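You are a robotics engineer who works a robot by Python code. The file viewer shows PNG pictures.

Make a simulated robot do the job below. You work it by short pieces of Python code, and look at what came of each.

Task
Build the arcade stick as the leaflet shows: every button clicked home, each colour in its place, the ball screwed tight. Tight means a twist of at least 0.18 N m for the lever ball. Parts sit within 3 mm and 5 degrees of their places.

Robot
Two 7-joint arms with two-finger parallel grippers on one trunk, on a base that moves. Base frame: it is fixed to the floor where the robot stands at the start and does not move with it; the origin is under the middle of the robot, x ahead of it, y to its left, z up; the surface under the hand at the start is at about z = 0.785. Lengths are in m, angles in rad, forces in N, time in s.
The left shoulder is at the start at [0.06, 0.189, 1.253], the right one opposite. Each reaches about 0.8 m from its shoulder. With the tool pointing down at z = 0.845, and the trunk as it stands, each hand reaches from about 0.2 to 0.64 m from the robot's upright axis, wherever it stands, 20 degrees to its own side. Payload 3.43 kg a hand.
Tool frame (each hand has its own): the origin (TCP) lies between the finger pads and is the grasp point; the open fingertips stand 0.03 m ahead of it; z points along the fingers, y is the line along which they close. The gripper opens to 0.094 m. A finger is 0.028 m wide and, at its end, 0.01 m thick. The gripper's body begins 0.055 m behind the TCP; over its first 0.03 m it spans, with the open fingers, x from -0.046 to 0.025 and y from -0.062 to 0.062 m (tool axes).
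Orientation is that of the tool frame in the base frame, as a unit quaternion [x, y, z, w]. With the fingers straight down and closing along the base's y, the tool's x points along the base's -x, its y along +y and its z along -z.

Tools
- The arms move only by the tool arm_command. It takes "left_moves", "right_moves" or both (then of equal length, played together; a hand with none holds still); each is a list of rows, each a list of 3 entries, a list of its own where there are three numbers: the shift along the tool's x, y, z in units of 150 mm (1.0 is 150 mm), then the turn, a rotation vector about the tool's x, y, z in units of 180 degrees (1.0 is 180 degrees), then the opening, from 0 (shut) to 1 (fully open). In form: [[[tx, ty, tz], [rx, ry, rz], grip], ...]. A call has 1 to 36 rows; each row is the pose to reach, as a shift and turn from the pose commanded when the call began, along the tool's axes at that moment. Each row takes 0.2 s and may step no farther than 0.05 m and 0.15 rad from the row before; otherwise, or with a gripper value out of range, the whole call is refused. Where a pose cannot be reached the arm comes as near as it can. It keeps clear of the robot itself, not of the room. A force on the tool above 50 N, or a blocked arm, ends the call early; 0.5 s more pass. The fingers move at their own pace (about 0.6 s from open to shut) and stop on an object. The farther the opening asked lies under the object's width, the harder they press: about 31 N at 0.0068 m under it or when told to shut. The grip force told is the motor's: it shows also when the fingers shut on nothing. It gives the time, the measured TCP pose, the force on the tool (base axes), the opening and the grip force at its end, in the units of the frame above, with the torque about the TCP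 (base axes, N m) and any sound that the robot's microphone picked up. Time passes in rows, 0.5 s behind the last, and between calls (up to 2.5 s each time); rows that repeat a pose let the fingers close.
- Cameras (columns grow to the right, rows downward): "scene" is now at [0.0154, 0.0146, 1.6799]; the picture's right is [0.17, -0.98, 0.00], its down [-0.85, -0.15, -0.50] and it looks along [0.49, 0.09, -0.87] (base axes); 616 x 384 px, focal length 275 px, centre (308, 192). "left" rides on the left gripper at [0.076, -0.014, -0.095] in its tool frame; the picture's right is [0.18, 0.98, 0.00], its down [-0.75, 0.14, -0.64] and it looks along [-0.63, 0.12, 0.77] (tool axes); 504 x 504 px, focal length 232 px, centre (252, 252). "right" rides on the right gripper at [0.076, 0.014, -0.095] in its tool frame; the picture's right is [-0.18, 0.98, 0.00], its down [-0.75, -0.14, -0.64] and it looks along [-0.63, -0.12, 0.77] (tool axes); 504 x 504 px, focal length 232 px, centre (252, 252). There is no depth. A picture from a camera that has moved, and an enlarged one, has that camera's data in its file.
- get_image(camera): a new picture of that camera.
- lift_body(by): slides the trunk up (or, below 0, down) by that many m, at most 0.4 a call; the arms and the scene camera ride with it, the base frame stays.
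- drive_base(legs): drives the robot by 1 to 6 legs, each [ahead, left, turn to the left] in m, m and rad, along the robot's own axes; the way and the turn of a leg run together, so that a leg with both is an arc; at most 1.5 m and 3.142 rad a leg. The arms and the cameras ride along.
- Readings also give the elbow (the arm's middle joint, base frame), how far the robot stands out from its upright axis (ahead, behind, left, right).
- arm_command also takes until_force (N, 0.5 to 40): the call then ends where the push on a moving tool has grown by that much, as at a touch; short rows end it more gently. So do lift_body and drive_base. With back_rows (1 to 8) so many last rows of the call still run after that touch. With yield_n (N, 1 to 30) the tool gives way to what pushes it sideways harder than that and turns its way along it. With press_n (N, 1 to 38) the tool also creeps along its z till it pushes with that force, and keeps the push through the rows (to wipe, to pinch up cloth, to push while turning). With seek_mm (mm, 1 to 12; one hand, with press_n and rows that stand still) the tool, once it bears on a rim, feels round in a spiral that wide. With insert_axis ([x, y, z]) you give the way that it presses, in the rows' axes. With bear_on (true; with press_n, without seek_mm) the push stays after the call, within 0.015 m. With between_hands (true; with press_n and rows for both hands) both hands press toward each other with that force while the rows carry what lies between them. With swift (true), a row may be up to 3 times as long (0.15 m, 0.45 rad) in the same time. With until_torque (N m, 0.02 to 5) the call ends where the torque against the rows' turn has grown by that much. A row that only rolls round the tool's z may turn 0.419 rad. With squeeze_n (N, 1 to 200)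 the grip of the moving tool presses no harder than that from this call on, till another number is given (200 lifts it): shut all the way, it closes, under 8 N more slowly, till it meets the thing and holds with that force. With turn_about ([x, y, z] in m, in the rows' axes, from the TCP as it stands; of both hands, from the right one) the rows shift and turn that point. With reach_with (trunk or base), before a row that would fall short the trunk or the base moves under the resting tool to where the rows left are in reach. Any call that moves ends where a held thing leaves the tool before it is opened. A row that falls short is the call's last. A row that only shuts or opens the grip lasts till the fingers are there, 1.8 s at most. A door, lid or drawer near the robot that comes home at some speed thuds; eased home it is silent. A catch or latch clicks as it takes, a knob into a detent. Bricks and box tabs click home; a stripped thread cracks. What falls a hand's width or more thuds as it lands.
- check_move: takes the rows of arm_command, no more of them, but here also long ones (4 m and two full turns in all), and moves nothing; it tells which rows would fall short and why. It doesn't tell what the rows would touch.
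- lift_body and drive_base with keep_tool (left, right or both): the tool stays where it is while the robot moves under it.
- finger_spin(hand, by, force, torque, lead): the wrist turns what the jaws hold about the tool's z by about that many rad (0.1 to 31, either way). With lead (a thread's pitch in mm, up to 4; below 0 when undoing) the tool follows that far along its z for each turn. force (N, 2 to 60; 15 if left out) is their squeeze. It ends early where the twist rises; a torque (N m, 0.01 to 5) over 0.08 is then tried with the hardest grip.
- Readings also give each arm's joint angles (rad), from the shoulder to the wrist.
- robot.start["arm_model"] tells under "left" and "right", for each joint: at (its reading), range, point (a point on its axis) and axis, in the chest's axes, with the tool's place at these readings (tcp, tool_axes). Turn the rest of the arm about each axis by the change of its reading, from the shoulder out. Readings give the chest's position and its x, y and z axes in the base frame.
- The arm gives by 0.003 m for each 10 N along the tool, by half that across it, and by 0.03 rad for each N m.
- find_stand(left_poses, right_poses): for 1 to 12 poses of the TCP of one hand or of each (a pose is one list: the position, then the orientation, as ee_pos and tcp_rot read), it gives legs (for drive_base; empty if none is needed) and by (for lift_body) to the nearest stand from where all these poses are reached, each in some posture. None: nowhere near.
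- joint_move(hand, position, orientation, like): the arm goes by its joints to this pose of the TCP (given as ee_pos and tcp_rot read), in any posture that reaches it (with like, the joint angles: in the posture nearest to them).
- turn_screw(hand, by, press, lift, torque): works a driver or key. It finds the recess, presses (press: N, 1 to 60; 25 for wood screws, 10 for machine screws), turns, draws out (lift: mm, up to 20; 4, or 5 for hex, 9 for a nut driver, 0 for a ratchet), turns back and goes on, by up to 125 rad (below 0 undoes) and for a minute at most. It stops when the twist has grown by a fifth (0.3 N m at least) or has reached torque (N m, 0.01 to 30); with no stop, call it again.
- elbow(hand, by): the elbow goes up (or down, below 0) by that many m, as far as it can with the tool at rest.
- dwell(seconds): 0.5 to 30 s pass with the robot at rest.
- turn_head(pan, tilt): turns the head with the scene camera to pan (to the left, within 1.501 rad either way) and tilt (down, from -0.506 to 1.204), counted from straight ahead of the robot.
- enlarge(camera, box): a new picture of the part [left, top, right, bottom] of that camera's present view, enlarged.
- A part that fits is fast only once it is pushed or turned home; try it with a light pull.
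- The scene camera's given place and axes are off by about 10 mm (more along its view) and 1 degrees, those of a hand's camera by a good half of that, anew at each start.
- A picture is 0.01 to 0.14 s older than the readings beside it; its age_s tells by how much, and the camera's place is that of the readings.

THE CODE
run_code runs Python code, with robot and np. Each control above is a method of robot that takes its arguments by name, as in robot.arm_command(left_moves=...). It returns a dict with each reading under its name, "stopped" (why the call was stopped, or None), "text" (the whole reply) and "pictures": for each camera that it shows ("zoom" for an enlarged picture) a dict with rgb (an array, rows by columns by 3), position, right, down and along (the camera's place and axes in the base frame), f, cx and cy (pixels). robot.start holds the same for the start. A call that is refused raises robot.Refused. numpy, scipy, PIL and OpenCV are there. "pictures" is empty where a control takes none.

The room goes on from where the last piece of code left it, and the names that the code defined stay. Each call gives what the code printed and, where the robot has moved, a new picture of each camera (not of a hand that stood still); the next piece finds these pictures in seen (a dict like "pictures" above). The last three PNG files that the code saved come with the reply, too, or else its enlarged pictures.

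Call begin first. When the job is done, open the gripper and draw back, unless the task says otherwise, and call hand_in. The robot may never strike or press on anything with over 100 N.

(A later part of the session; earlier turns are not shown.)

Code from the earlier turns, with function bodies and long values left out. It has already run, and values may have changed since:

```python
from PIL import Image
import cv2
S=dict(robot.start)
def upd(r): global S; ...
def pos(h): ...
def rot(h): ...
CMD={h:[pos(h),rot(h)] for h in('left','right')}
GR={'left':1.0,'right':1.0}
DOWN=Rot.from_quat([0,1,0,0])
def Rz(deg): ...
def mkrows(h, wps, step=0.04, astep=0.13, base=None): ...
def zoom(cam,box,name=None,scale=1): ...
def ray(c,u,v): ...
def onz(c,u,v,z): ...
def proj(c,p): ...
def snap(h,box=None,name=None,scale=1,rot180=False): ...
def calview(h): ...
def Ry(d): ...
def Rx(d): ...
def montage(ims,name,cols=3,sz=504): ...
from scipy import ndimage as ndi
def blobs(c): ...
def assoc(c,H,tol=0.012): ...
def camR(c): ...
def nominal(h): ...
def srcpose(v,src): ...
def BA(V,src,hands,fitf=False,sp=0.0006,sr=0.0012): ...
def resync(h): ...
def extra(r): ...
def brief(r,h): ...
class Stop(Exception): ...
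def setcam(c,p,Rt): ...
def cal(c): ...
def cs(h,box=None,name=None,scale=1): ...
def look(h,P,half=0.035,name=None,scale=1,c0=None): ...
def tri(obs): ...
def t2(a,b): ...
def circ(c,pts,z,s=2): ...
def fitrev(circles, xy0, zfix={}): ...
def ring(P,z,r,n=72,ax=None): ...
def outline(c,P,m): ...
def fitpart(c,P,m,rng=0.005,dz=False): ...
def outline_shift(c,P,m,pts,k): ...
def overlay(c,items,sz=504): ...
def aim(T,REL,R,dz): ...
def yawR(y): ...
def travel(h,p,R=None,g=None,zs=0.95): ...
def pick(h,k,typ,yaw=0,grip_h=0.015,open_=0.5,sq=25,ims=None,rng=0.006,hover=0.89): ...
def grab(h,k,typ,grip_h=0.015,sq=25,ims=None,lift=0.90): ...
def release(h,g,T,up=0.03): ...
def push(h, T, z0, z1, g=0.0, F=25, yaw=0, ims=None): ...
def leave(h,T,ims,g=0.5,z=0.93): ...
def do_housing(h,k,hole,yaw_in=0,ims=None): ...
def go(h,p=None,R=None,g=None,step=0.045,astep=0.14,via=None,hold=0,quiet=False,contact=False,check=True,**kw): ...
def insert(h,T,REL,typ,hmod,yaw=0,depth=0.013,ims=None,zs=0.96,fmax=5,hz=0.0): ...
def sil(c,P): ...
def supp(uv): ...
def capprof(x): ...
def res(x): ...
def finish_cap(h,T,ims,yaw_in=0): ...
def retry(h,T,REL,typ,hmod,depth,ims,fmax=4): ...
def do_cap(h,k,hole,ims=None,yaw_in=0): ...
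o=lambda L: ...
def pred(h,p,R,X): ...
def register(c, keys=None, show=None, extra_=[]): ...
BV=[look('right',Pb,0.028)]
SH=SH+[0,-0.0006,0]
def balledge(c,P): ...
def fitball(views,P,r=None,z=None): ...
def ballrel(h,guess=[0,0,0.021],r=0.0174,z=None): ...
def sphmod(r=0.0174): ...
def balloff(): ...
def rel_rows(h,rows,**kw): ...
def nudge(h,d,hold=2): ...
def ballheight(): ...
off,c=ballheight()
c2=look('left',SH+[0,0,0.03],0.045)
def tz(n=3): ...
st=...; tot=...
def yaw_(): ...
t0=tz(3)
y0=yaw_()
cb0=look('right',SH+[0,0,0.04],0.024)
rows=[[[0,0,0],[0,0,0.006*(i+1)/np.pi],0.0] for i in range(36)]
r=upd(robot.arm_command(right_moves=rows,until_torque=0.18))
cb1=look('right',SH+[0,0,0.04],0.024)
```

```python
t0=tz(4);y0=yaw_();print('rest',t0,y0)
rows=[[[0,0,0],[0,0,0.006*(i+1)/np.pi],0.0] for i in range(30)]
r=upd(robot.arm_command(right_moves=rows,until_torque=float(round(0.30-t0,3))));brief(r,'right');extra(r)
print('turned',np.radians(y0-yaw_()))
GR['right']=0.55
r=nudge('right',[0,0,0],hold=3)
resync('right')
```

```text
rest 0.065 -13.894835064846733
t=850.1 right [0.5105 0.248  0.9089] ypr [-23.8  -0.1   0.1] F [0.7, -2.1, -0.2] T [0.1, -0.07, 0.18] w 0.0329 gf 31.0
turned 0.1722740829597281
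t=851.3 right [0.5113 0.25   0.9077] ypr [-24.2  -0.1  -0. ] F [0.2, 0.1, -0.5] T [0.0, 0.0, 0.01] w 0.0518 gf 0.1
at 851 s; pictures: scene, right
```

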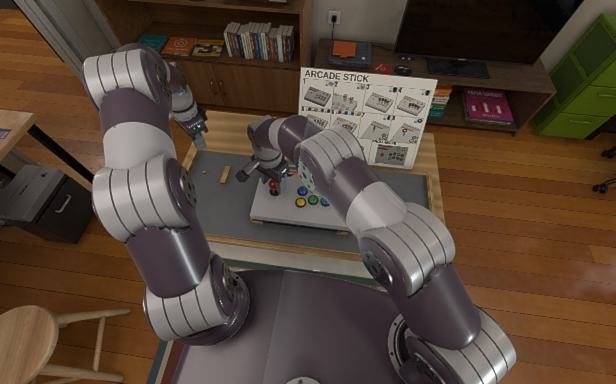

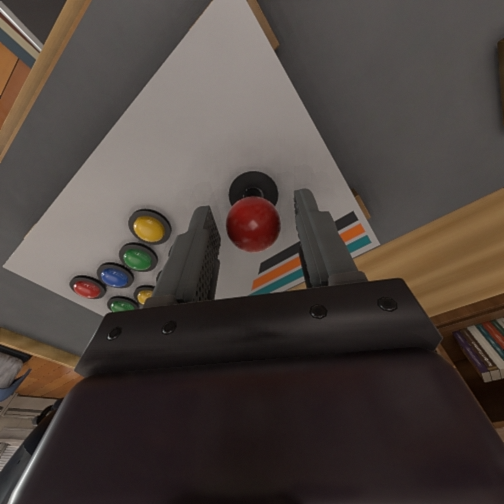

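```python
go('right',[SH[0]+0.0004,SH[1]+0.0003,0.9083],yawR(0),g=0.55,hold=3)
off,c=ballheight()
def profile(c,P):
    # radial deviation (mm) of the ball's outline from a true sphere, by angle
    rgb=c['rgb'].astype(np.float32);red=cv2.GaussianBlur(rgb[:,:,0]-0.5*(rgb[:,:,1]+rgb[:,:,2]),(0,0),0.8)
    x,e=fitball([c],P);o=c['position'];a=x[:3]-o;D=np.linalg.norm(a);a/=D
    u=np.cross(a,c['down']);u/=np.linalg.norm(u);v=np.cross(a,u)
    th=np.radians(np.arange(0,360,1.0));rr=x[3]+np.linspace(-0.0008,0.0008,65);out=[]
    for t in th:
        q=proj(c,x[:3]+np.outer(rr,np.cos(t)*u+np.sin(t)*v))-0.5
        val=ndi.map_coordinates(red,[q[:,1],q[:,0]],order=1);dv=np.maximum(-np.gradient(val),0)**3
        out.append((dv*rr).sum()/(dv.sum()+1e-9))
    out=np.array(out)*1000;return out-ndi.gaussian_filter1d(out,6,mode='wrap')
Bc=SH+[0.0004,0.0003,0.0405]
def topview():
    go('right',[CMD['right'][0][0],CMD['right'][0][1],0.945],hold=0,quiet=True,step=0.02)
    go('left',[0.56,0.52,0.98],hold=0,quiet=True) if CMD['left'][0][1]<0.5 else None
    go('right',[0.50,0.225,0.945],yawR(90),hold=0,quiet=True)
    go('right',[0.497,0.30,0.945],yawR(90),hold=2,quiet=True)
r=go('right',g=0.0,hold=5,squeeze_n=200,contact=True)
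prof=[];cams=[]
def grabprof():
    c=look('right',Bc,0.022);cams.append(c);prof.append(profile(c,Bc))
grabprof();grabprof()
for k in range(2):
    y0=yaw_()
    rows=[[[0,0,0],[0,0,0.006*(i+1)/np.pi],0.0] for i in range(16)]
    r=upd(robot.arm_command(right_moves=rows,until_torque=0.30));brief(r,'right');extra(r);print('turned',np.radians(y0-yaw_()))
    grabprof()
im=np.full((700,1440,3),255,np.uint8)
for i,p in enumerate(prof):
    pts=np.c_[np.arange(360)*4,90+i*170-np.clip(p,-.08,.08)*1000].astype(np.int32);cv2.polylines(im,[pts],False,(0,0,0),1,cv2.LINE_AA)
for x_ in range(0,1440,80): cv2.line(im,(x_,0),(x_,700),(200,200,255),1)
Image.fromarray(im).save('a.png');montage([overlay(c,[],756) for c in(cams[1],cams[2])],'b.png',2,756)
```

```text
t=852.8 right [0.5099 0.2479 0.9092] ypr [ 0.1 -0.  -0.2] F [0.0, 0.2, 0.5] T [0.0, 0.0, 0.02] w 0.0518 gf 0.1
reg [-0.0002  0.0004  0.0004  0.0013] 536 | ball by size [0.0002 0.     0.0401] | on axis [0.     0.     0.0404] | tool-axis [-0.0007 -0.001   0.0627]
t=854.4 right [0.51   0.2496 0.9093] ypr [0.2 0.  0.1] F [-1.8, 4.5, 1.3] T [0.02, 0.04, 0.02] w 0.0329 gf 31.4
t=859.7 right [0.5101 0.2496 0.9092] ypr [-4.8  0.2  0.2] F [-0.9, 3.5, 1.6] T [0.02, 0.0, 0.18] w 0.0329 gf 30.4
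turned 0.08804256038819022
t=863.1 right [0.5101 0.2496 0.9092] ypr [-10.1   0.1   0.2] F [-2.6, 6.2, 0.5] T [-0.03, 0.01, 0.31] w 0.0329 gf 30.3
turned 0.09221000178523928
at 863 s; pictures: scene, right, a.png, b.png
```

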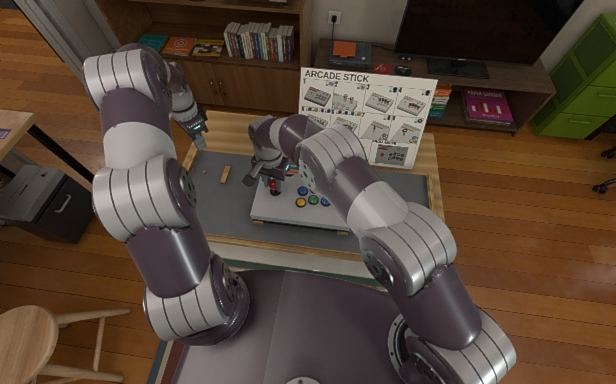

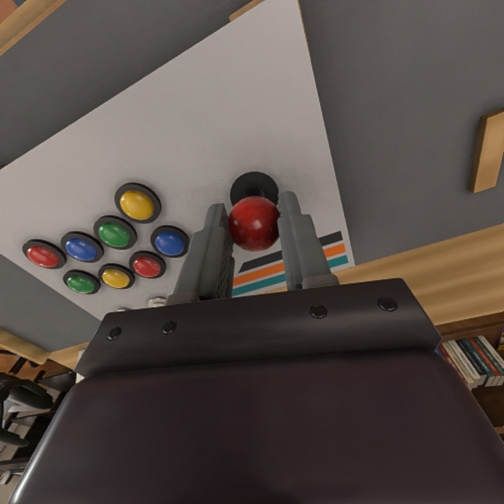

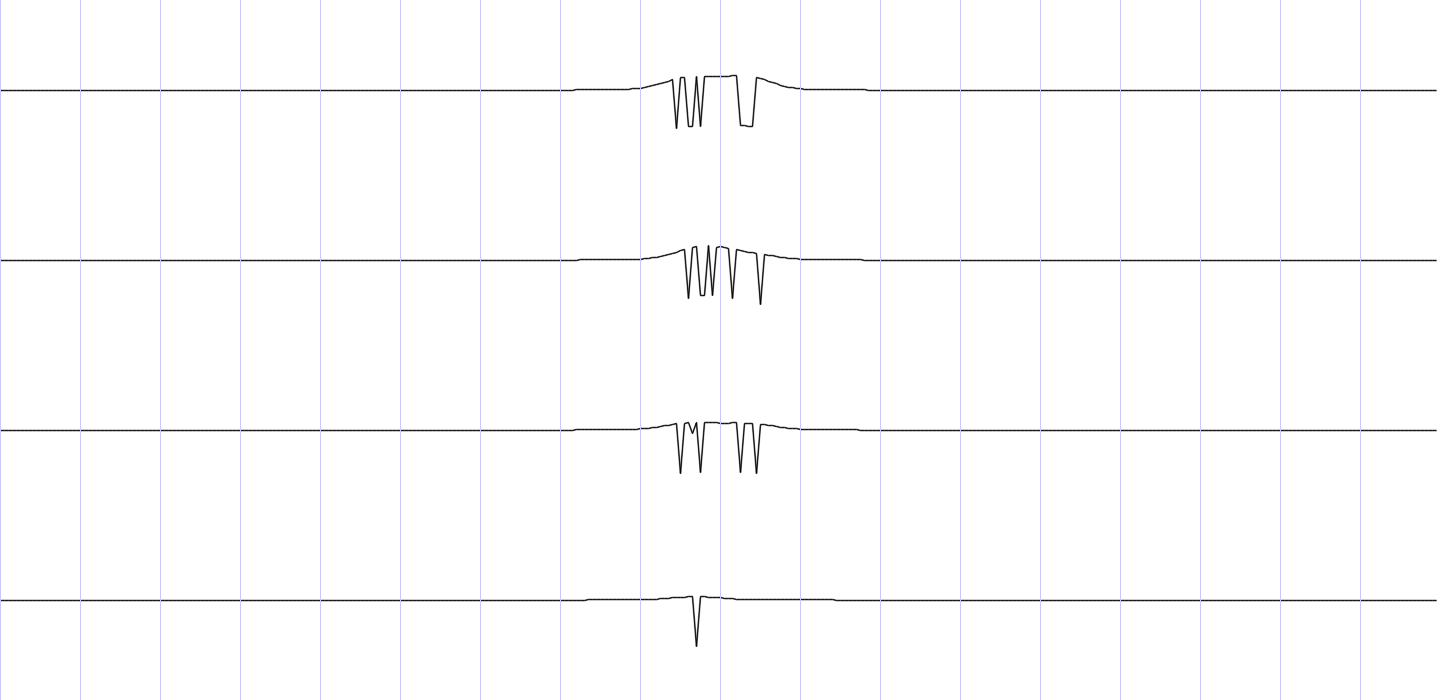

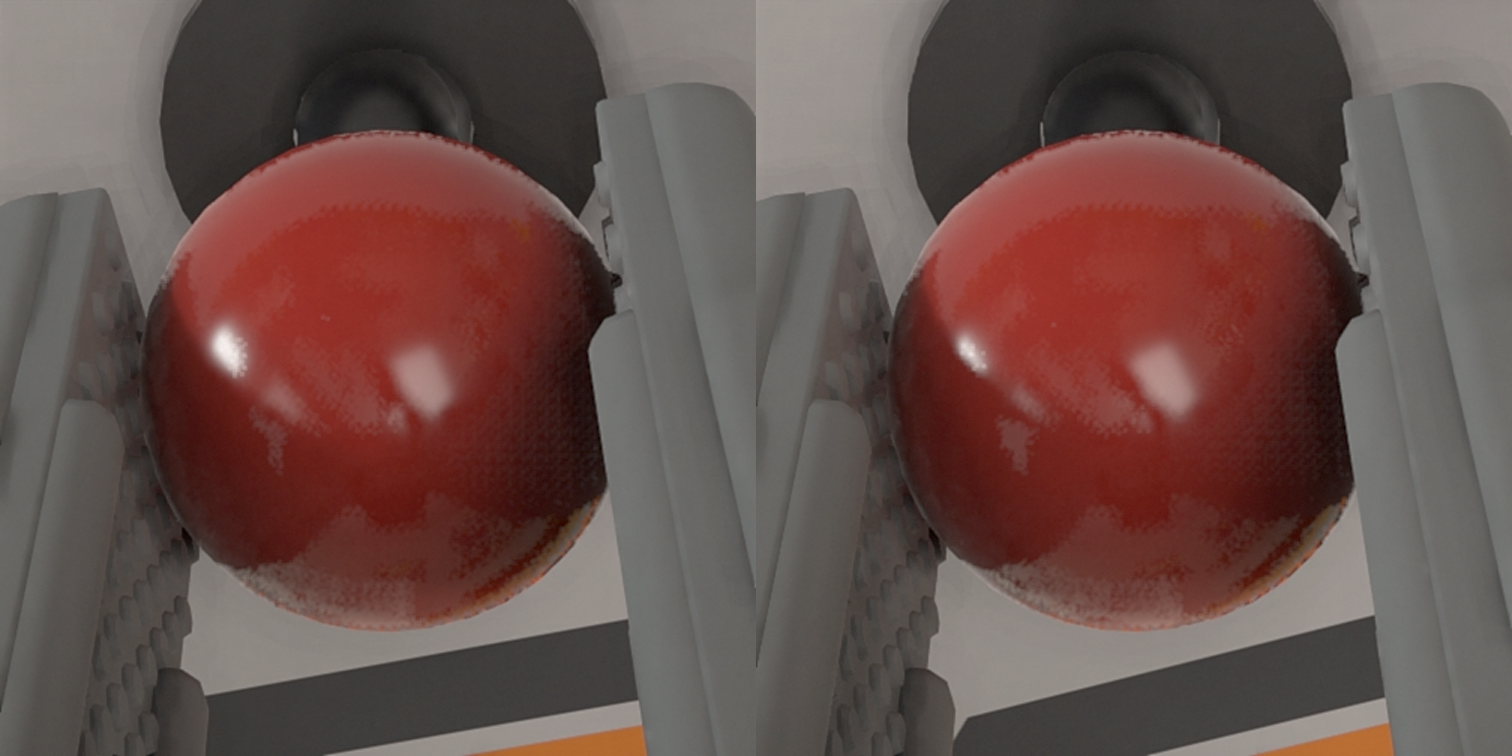

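```python
for i in range(8):
    r=upd(robot.dwell(seconds=0.5));print(round(r['time'],1),r['right_wrist_torque'],r['right_ft_force'],round(yaw_(),2));extra(r)
```

```text
863.6 [0.03, 0.02, 0.12] [-2.2, 5.9, 1.0] -10.56
864.1 [0.04, 0.07, 0.09] [-1.7, 6.3, 0.4] -10.56
864.6 [0.0, 0.06, 0.09] [-2.0, 5.8, 0.9] -10.56
865.1 [-0.01, 0.07, 0.11] [-1.7, 6.6, 0.8] -10.56
865.7 [-0.01, 0.03, 0.11] [-2.3, 5.8, 0.9] -10.56
866.2 [0.01, 0.07, 0.1] [-1.6, 5.7, 1.0] -10.56
866.7 [0.01, 0.06, 0.12] [-1.2, 5.6, 0.7] -10.56
867.2 [0.05, 0.07, 0.12] [-1.6, 6.0, 0.7] -10.56
at 867 s; pictures: scene
```

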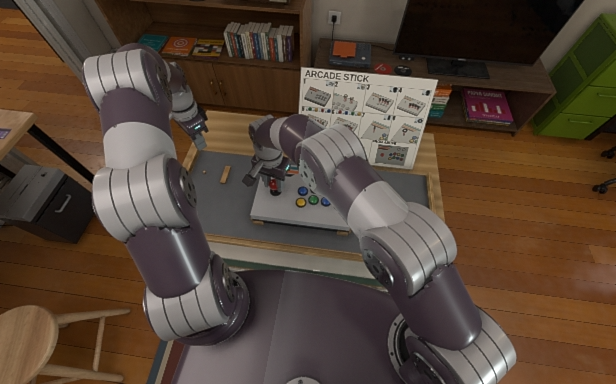

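```python
def profile(c,P,r=0.0173,chan='g'):
    rgb=c['rgb'].astype(np.float32)
    g=cv2.GaussianBlur(rgb[:,:,1],(0,0),0.7)
    x,e=fitball([c],P,r=r);o=c['position'];a=x[:3]-o;D=np.linalg.norm(a);a/=D
    u=np.cross(a,c['down']);u/=np.linalg.norm(u);v=np.cross(a,u)
    th=np.radians(np.arange(0,360,1.0));rr=x[3]+np.linspace(-0.0006,0.001,65);out=[];strip=[]
    for t in th:
        q=proj(c,x[:3]+np.outer(rr,np.cos(t)*u+np.sin(t)*v))-0.5
        val=ndi.map_coordinates(g,[q[:,1],q[:,0]],order=1);dv=np.abs(np.gradient(val))**3
        out.append((dv*rr).sum()/(dv.sum()+1e-9))
        strip.append(np.stack([ndi.map_coordinates(rgb[:,:,k],[q[:,1],q[:,0]],order=1) for k in range(3)],1))
    out=np.array(out)*1000;return out-ndi.gaussian_filter1d(out,6,mode='wrap'),np.array(strip).transpose(1,0,2)
st=[profile(c,Bc)[1] for c in cams+[BV[1]]]
im=np.concatenate([cv2.resize((255*(s/255)**0.7).astype(np.uint8),(1440,200),interpolation=cv2.INTER_CUBIC) for s in st],0)
Image.fromarray(im).save('a.png')
```

```text
at 867 s; pictures: a.png
```

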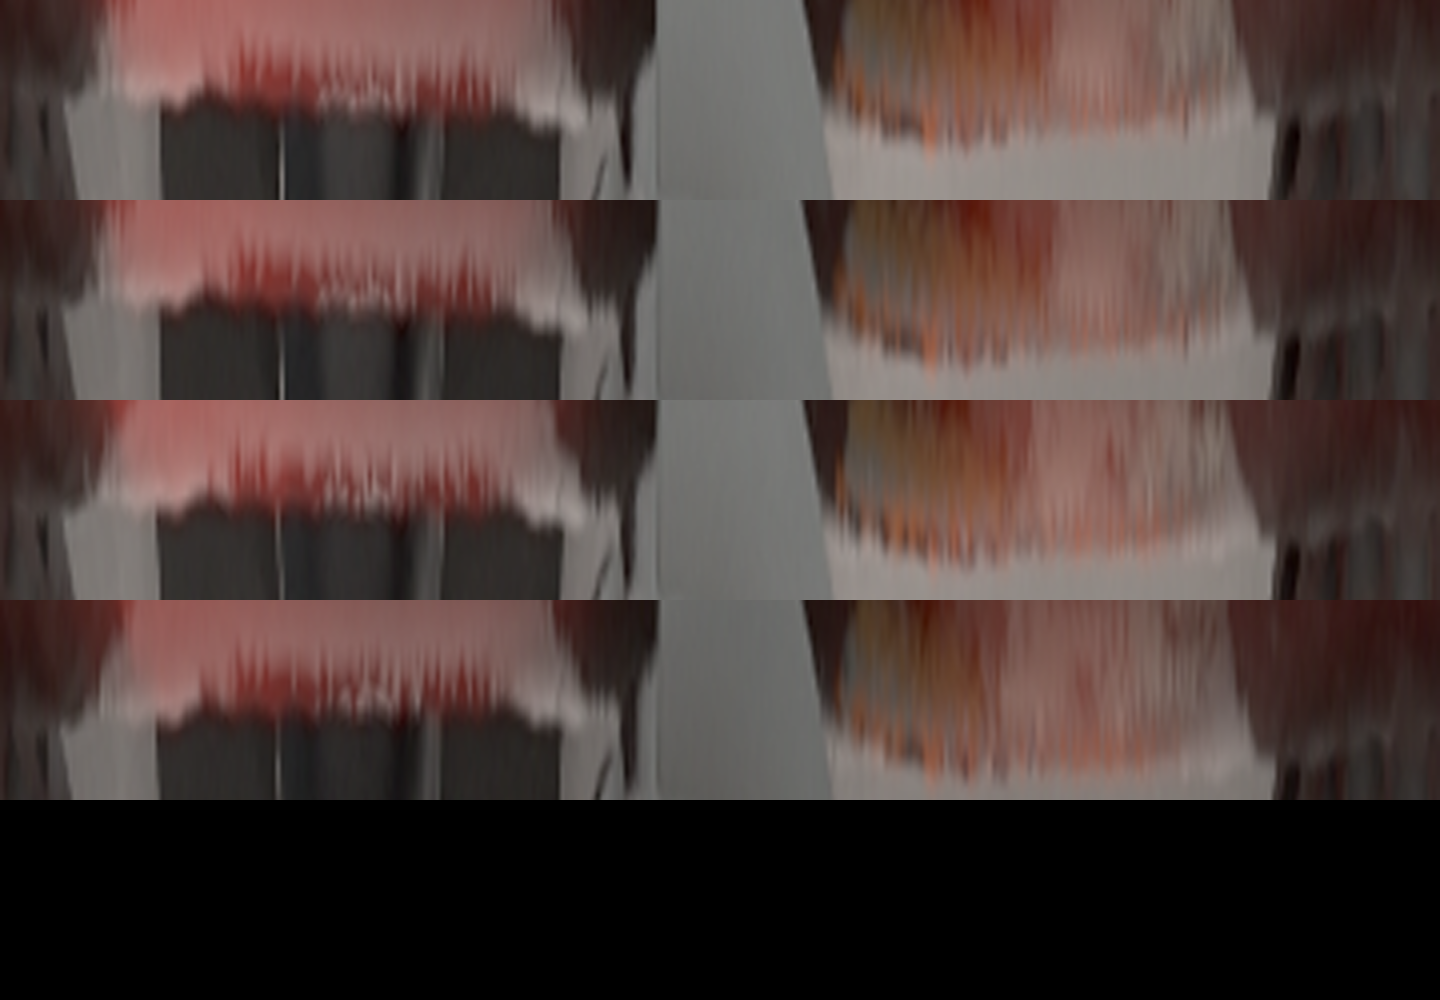

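```python
def twist(n,rate,guard=0.3,**kw):
    y0=yaw_();t0=S['time']
    rows=[[[0,0,0],[0,0,rate*(i+1)/np.pi],0.0] for i in range(n)]
    r=upd(robot.arm_command(right_moves=rows,until_torque=guard,**kw));extra(r)
    print('turned %.3f in %.1fs'%(np.radians(y0-yaw_()),r['time']-t0),'Tz end',r['right_wrist_torque'][2],'gf',r['right_grip_force'],'F',r['right_ft_force'],end=' ')
    v=[upd(robot.dwell(seconds=0.5))['right_wrist_torque'][2] for i in range(6)];print('rest',v,round(np.mean(v[1:]),3))
    return r,np.mean(v[1:])
r=upd(robot.arm_command(right_moves=[[[0,0,0],[0,0,0],0.0]]*4,squeeze_n=14));brief(r,'right')
print('rest',tz(4))
twist(12,0.005)
r=upd(robot.arm_command(right_moves=[[[0,0,0],[0,0,0],0.0]]*4,squeeze_n=200));brief(r,'right')
print('rest',tz(4))
twist(12,0.005)
```

```text
t=868.0 right [0.51   0.2496 0.9092] ypr [-10.8  -0.1   0.2] F [-2.2, 3.5, 1.2] T [0.01, 0.03, 0.02] w 0.0334 gf 15.8
rest -0.0075
turned 0.052 in 4.1s Tz end 0.13 gf 15.7 F [1.0, 3.1, 1.4] rest [0.11, 0.12, 0.09, 0.09, 0.13, 0.12] 0.11
t=878.0 right [0.5101 0.2495 0.9092] ypr [-14.1   0.1   0.4] F [1.7, 3.2, 1.3] T [-0.04, 0.0, 0.14] w 0.0328 gf 29.5
rest 0.1
turned 0.054 in 3.7s Tz end 0.15 gf 30.1 F [-1.6, 3.0, 0.7] rest [0.12, 0.11, 0.14, 0.14, 0.11, 0.12] 0.124
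at 887 s; pictures: scene, right
```

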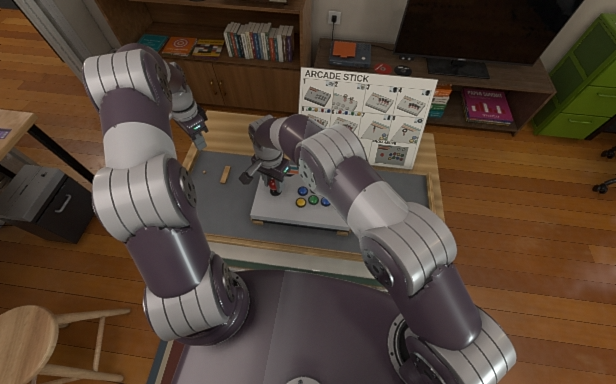

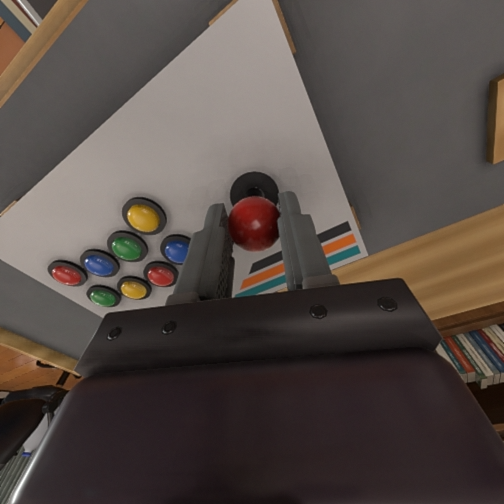

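```python
for k in range(6):
    r,t=twist(36,0.005,guard=0.25)
    if r['stopped'] or t>0.22 or 'heard' in r['text']: break
print(yaw_())
```

```text
turned 0.173 in 11.6s Tz end 0.2 gf 30.5 F [-1.5, 3.7, 0.5] rest [0.13, 0.12, 0.15, 0.13, 0.12, 0.1] 0.124
turned 0.179 in 11.3s Tz end 0.2 gf 29.6 F [1.4, 3.8, 3.4] rest [0.15, 0.11, 0.11, 0.11, 0.13, 0.18] 0.128
turned 0.176 in 12.1s Tz end 0.17 gf 30.0 F [2.6, 3.8, 0.6] rest [0.14, 0.12, 0.17, 0.15, 0.13, 0.12] 0.138
turned 0.177 in 12.5s Tz end 0.23 gf 30.8 F [1.2, 3.5, 2.6] rest [0.19, 0.14, 0.13, 0.17, 0.15, 0.12] 0.142
turned 0.170 in 11.8s Tz end 0.32 gf 29.6 F [1.5, 4.3, 0.4] rest [0.17, 0.16, 0.13, 0.13, 0.13, 0.15] 0.14
turned 0.170 in 12.5s Tz end 0.27 gf 29.9 F [1.7, 2.6, 1.2] rest [0.21, 0.15, 0.18, 0.16, 0.12, 0.16] 0.154
-79.44931740226379
at 977 s; pictures: scene, right
```

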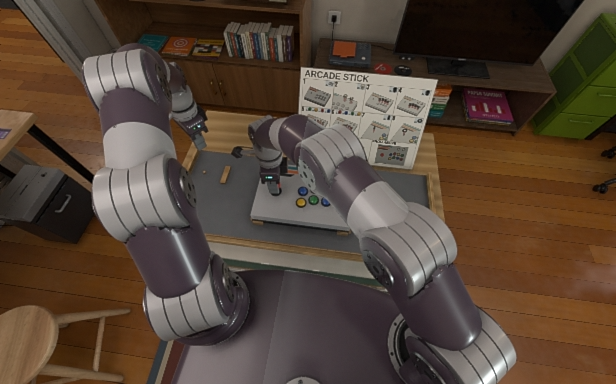

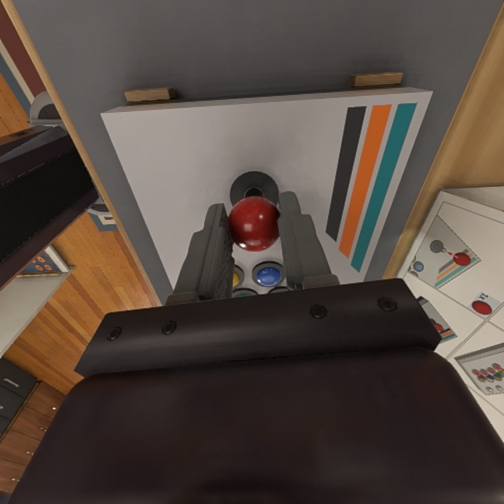

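```python
GR['right']=0.55
r=nudge('right',[0,0,0],hold=3)
resync('right')
go('right',[SH[0]+0.0004,SH[1]+0.0003,0.9083],yawR(0),g=0.55,hold=3)
for i in range(3): off,c=ballheight()
go('right',CMD['right'][0]-np.r_[off[:2],0],hold=2,contact=True)
for i in range(2): off,c=ballheight()
```

```text
t=978.1 right [0.5104 0.2484 0.9076] ypr [-79.6   0.   -0. ] F [-0.1, 0.5, 0.3] T [0.0, 0.01, 0.0] w 0.0519 gf 0.1
t=980.8 right [0.5107 0.2486 0.9093] ypr [ 0.  0. -0.] F [-0.3, 0.0, 0.0] T [0.02, -0.03, 0.01] w 0.0519 gf 0.0
reg [-0.0004 -0.001   0.0004  0.0014] 537 | ball by size [0.0002 0.0001 0.0401] | on axis [0.     0.0001 0.0403] | tool-axis [0.0004 0.0011 0.0632]
reg [-0.0004 -0.001   0.0004  0.0013] 542 | ball by size [0.0001 0.0001 0.0402] | on axis [0.     0.0001 0.0404] | tool-axis [0.0004 0.0011 0.0632]
reg [-0.0004 -0.001   0.0004  0.0013] 526 | ball by size [0.0002 0.0001 0.0401] | on axis [0.     0.0001 0.0403] | tool-axis [0.0004 0.0011 0.0632]
t=981.5 right [0.51   0.248  0.9079] ypr [ 0.  0. -0.] F [-0.6, 0.2, -0.1] T [-0.01, -0.01, 0.01] w 0.0519 gf 0.1
reg [ 0.0001  0.0001 -0.0001  0.0023] 541 | ball by size [ 0.0003 -0.0001  0.0398] | on axis [-0.     -0.      0.0403] | tool-axis [-0.0001 -0.0004  0.0623]
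reg [ 0.0001  0.0001 -0.0001  0.0023] 536 | ball by size [ 0.0002 -0.      0.04  ] | on axis [-0.     -0.      0.0403] | tool-axis [-0.0001 -0.0004  0.0623]
at 982 s; pictures: scene, right, 1553_zoom.png, 1554_zoom.png, 1556_zoom.png
```

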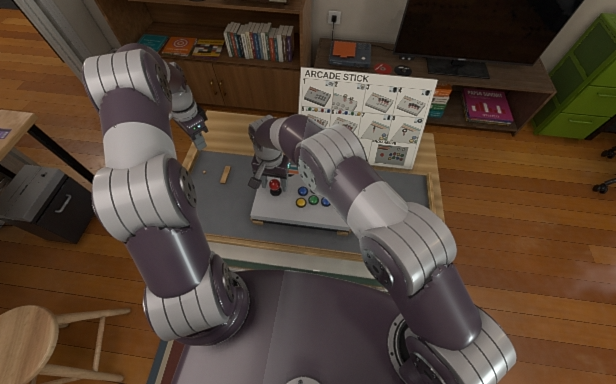

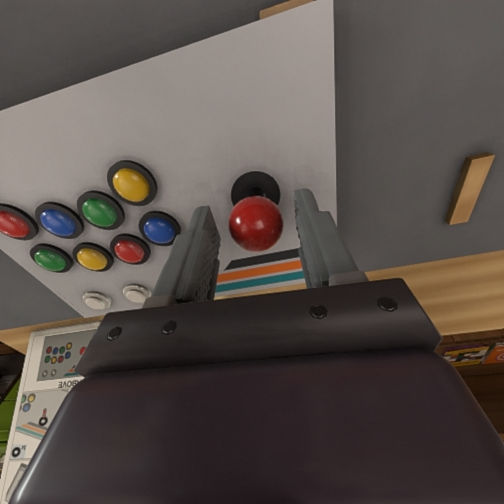

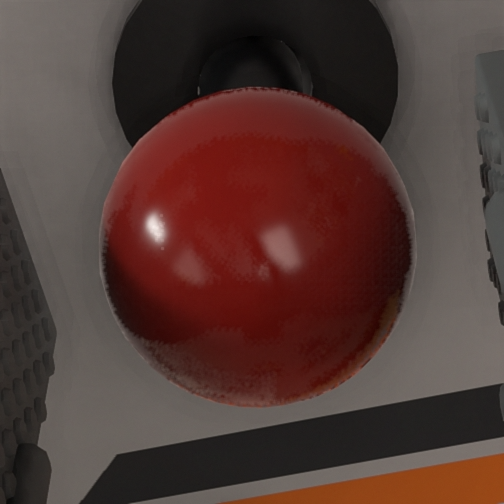

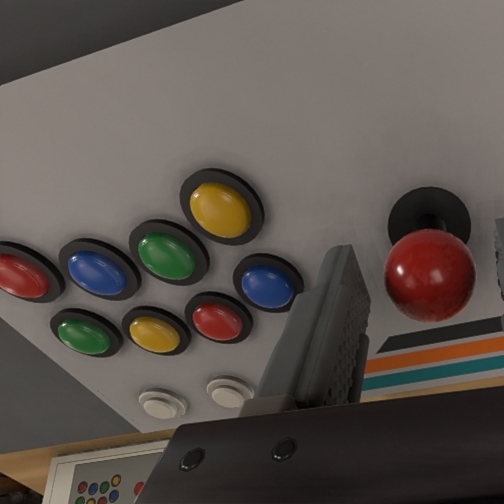

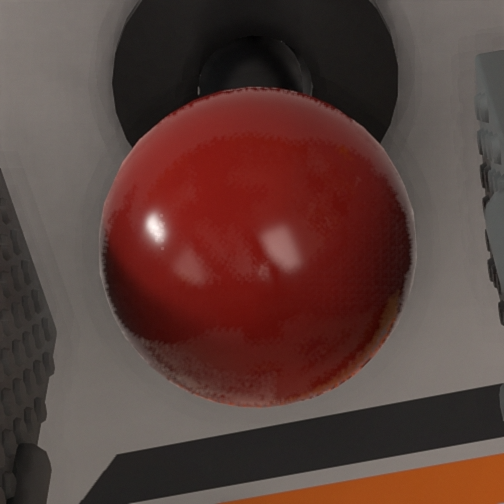

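```python
r=go('right',g=0.0,hold=5,squeeze_n=200,contact=True)
print('rest',[upd(robot.dwell(seconds=0.5))['right_wrist_torque'][2] for i in range(8)])
Y0=yaw_()
r,t=twist(6,-0.02,guard=0.5)
print('net',np.radians(Y0-yaw_()))
```

```text
t=983.1 right [0.5095 0.2486 0.9084] ypr [ 0.   0.1 -0.1] F [-1.0, 0.2, 2.0] T [0.03, 0.03, 0.03] w 0.033 gf 30.5
rest [0.04, 0.04, 0.05, 0.0, 0.0, -0.03, -0.02, -0.01]
turned -0.104 in 2.2s Tz end -0.36 gf 31.4 F [-1.0, 1.4, 0.0] rest [-0.05, -0.08, 0.04, -0.05, 0.01, -0.05] -0.026
net -0.12009890037509802
at 992 s; pictures: scene, right
```

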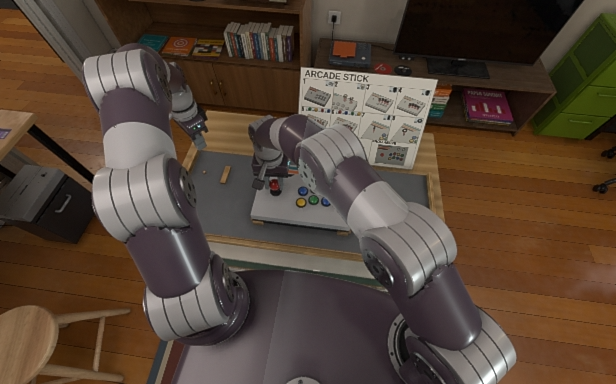

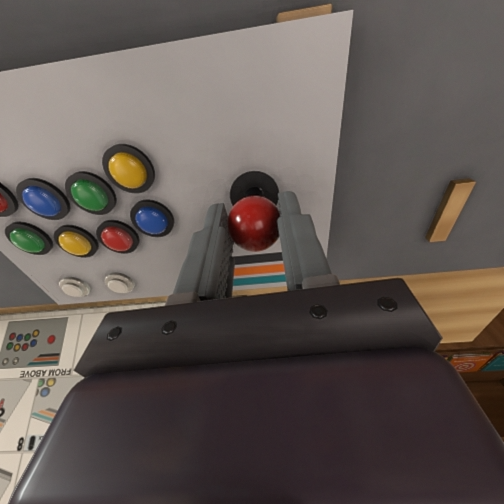

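```python
r,t=twist(4,-0.06,guard=0.6)
print('net',np.radians(Y0-yaw_()))
```

```text
turned -0.228 in 1.9s Tz end -0.37 gf 30.6 F [1.7, 3.3, 1.0] rest [-0.12, -0.06, -0.03, -0.06, -0.01, 0.02] -0.028
net -0.3618877311151091
at 997 s; pictures: scene, right
```

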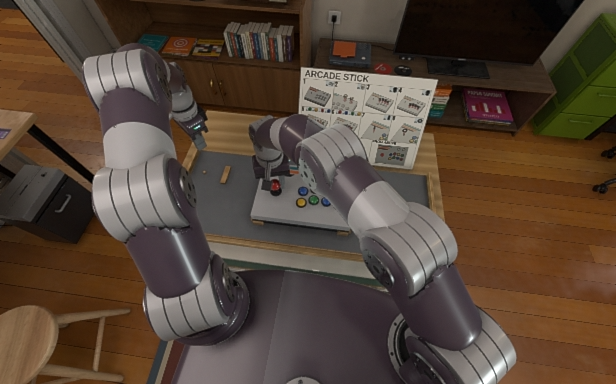

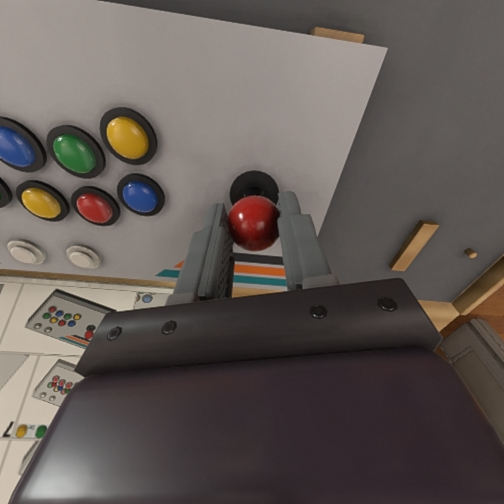

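```python
for k in range(2):
    r,t=twist(36,0.005,guard=0.42 if k==0 else 0.28)
    if r['stopped'] or 'heard' in r['text']: break
print('net',np.radians(Y0-yaw_()))
```

```text
turned 0.168 in 11.3s Tz end 0.23 gf 31.0 F [-1.3, -0.3, 0.7] rest [0.19, 0.14, 0.08, 0.13, 0.12, 0.16] 0.126
turned 0.174 in 9.6s Tz end 0.17 gf 30.0 F [-0.8, 3.5, 0.5] rest [0.16, 0.16, 0.16, 0.16, 0.13, 0.15] 0.152
net -0.005999992000047199
at 1024 s; pictures: scene, right
```

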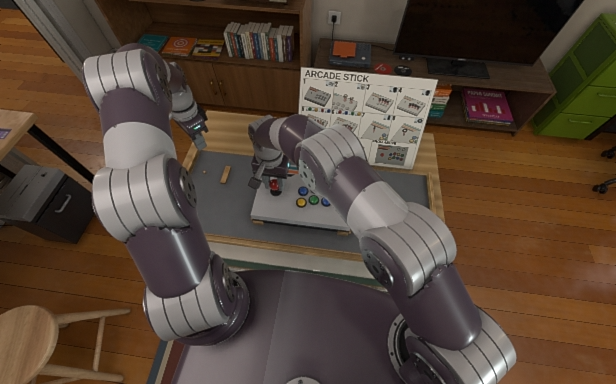

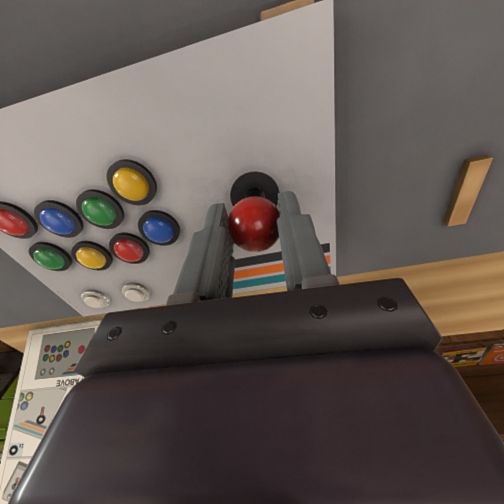

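```python
GR['right']=0.7
r=nudge('right',[0,0,0],hold=3)
resync('right')
p=CMD['right'][0]
go('right',[p[0],p[1],0.965],DOWN,step=0.02,hold=1)
go('right',[0.53,0.16,0.975],DOWN,g=1.0,hold=2)
cf=cs('right',[110,0,440,330],'a.png',2)
x,n,m,dr=register(cf);print('panel shift',np.round(x,4),n,m)
go('right',[0.40,-0.30,1.05],DOWN,via=[[0.48,0.0,1.02]],hold=1)
resync('left');go('left',[0.42,0.58,1.05],DOWN,g=1.0,hold=1)
z=zoom('scene',[240,150,365,240],'b.png',2)
z=zoom('scene',[350,135,420,178],'c.png',1)
```

```text
t=1025.5 right [0.5091 0.246  0.9084] ypr [-0.2  0.  -0.1] F [0.1, 0.7, -0.8] T [-0.01, 0.0, -0.01] w 0.0658 gf 0.0
t=1026.8 right [0.5103 0.2481 0.9643] ypr [0.2 0.1 0.1] F [0.2, -0.2, 0.7] T [-0.01, 0.03, 0.0] w 0.0658 gf 0.1
t=1028.0 right [0.5289 0.161  0.9756] ypr [0.2 0.1 0.1] F [-1.0, -0.2, 0.9] T [0.03, -0.01, -0.01] w 0.0935 gf 0.0
panel shift [ 0.0005 -0.0011  0.0003  0.0006] 620 7.858255302447796e-05
t=1030.7 right [ 0.4002 -0.3002  1.0481] ypr [0.2 0.1 0.3] F [0.3, 0.4, 0.1] T [0.0, 0.04, 0.01] w 0.0935 gf 0.0
t=1032.5 left [0.4215 0.581  1.0506] ypr [ 0.   0.  -0.1] F [-1.3, 0.0, -0.2] T [0.05, 0.0, -0.01] w 0.0942 gf 0.1
at 1033 s; pictures: scene, right, left, a.png, b.png, c.png
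```

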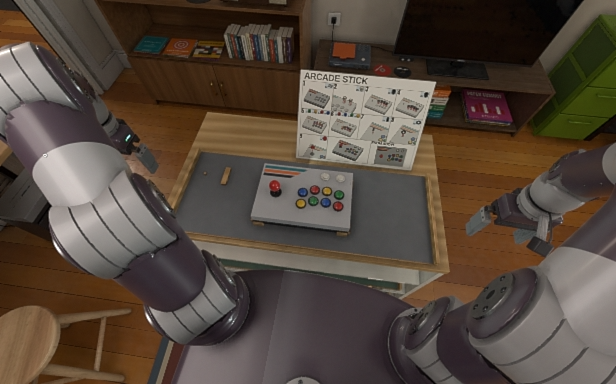

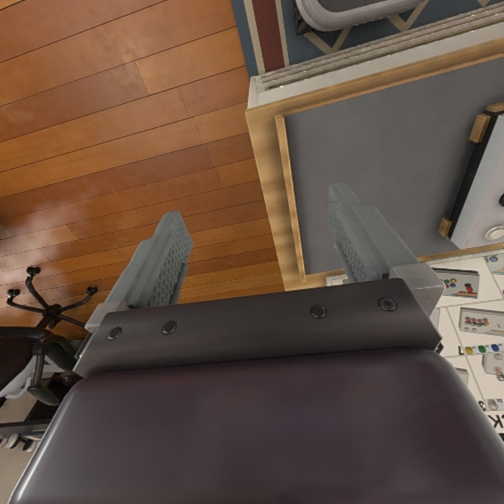

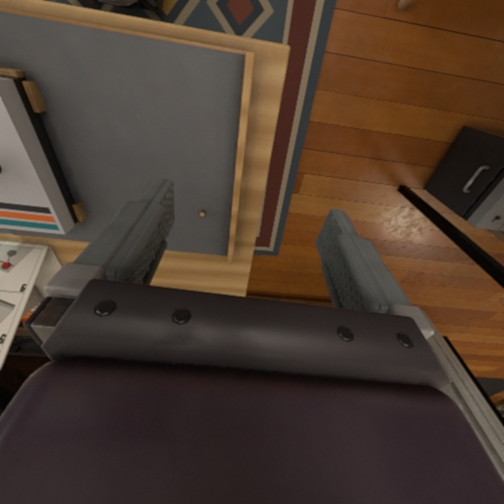

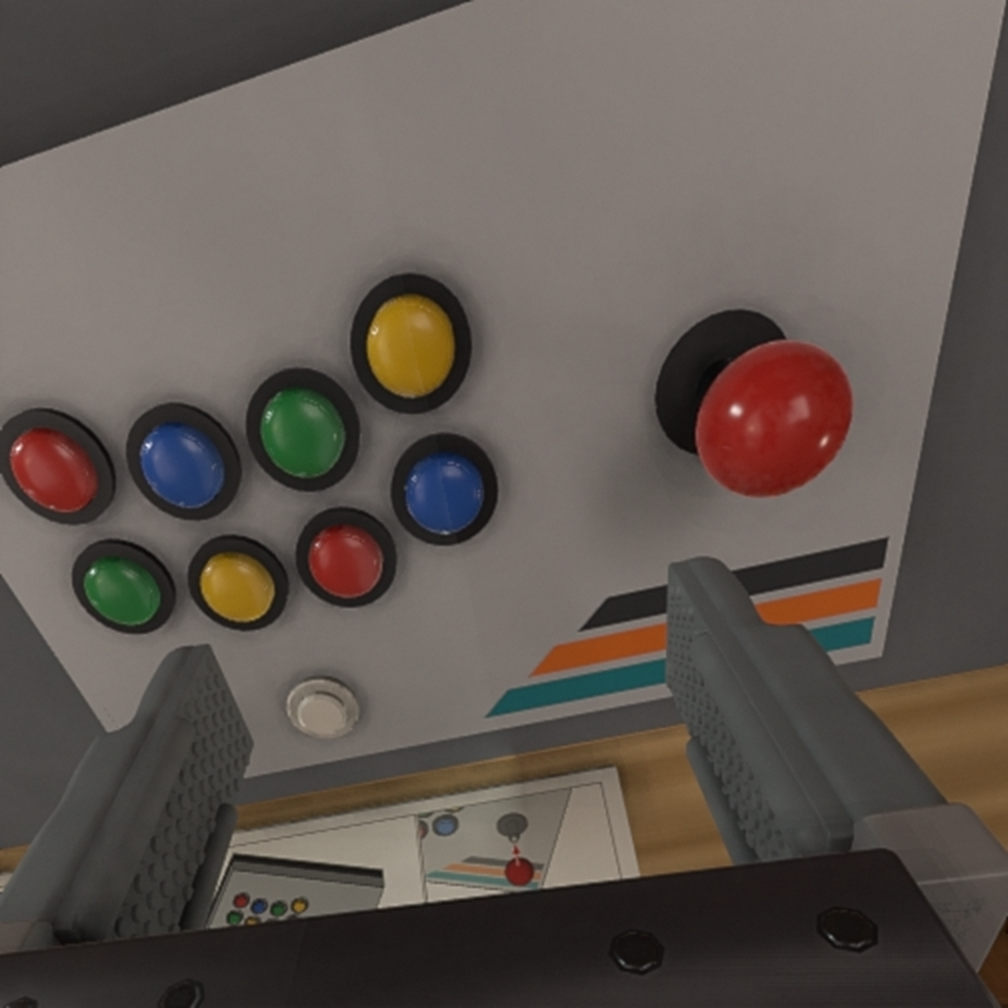

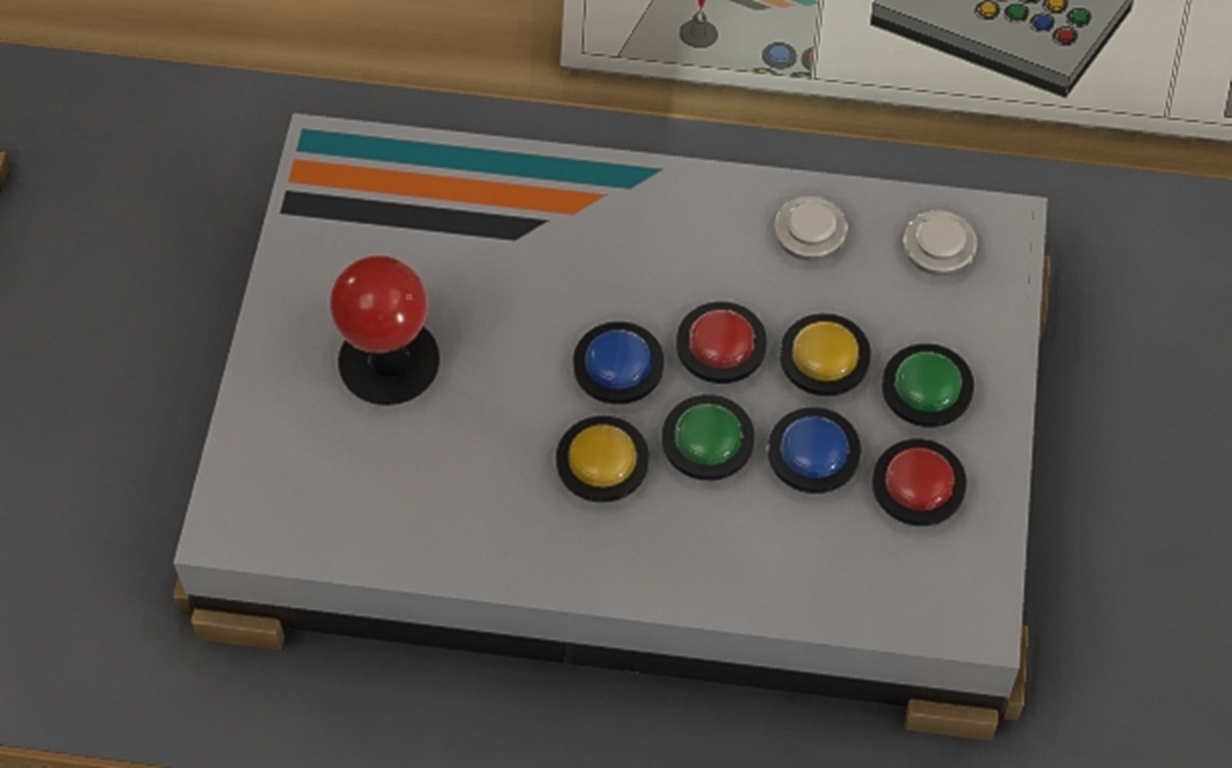

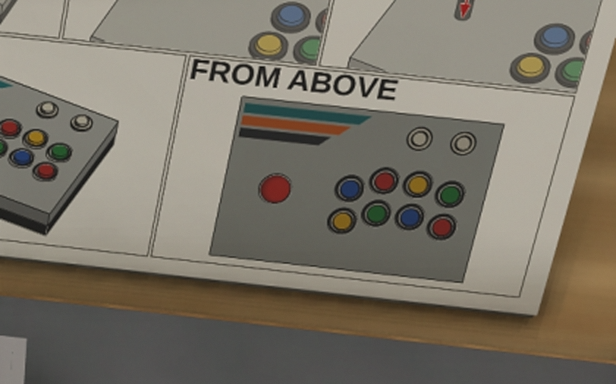

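Request:
hand_in()

```text
Handed in.
```

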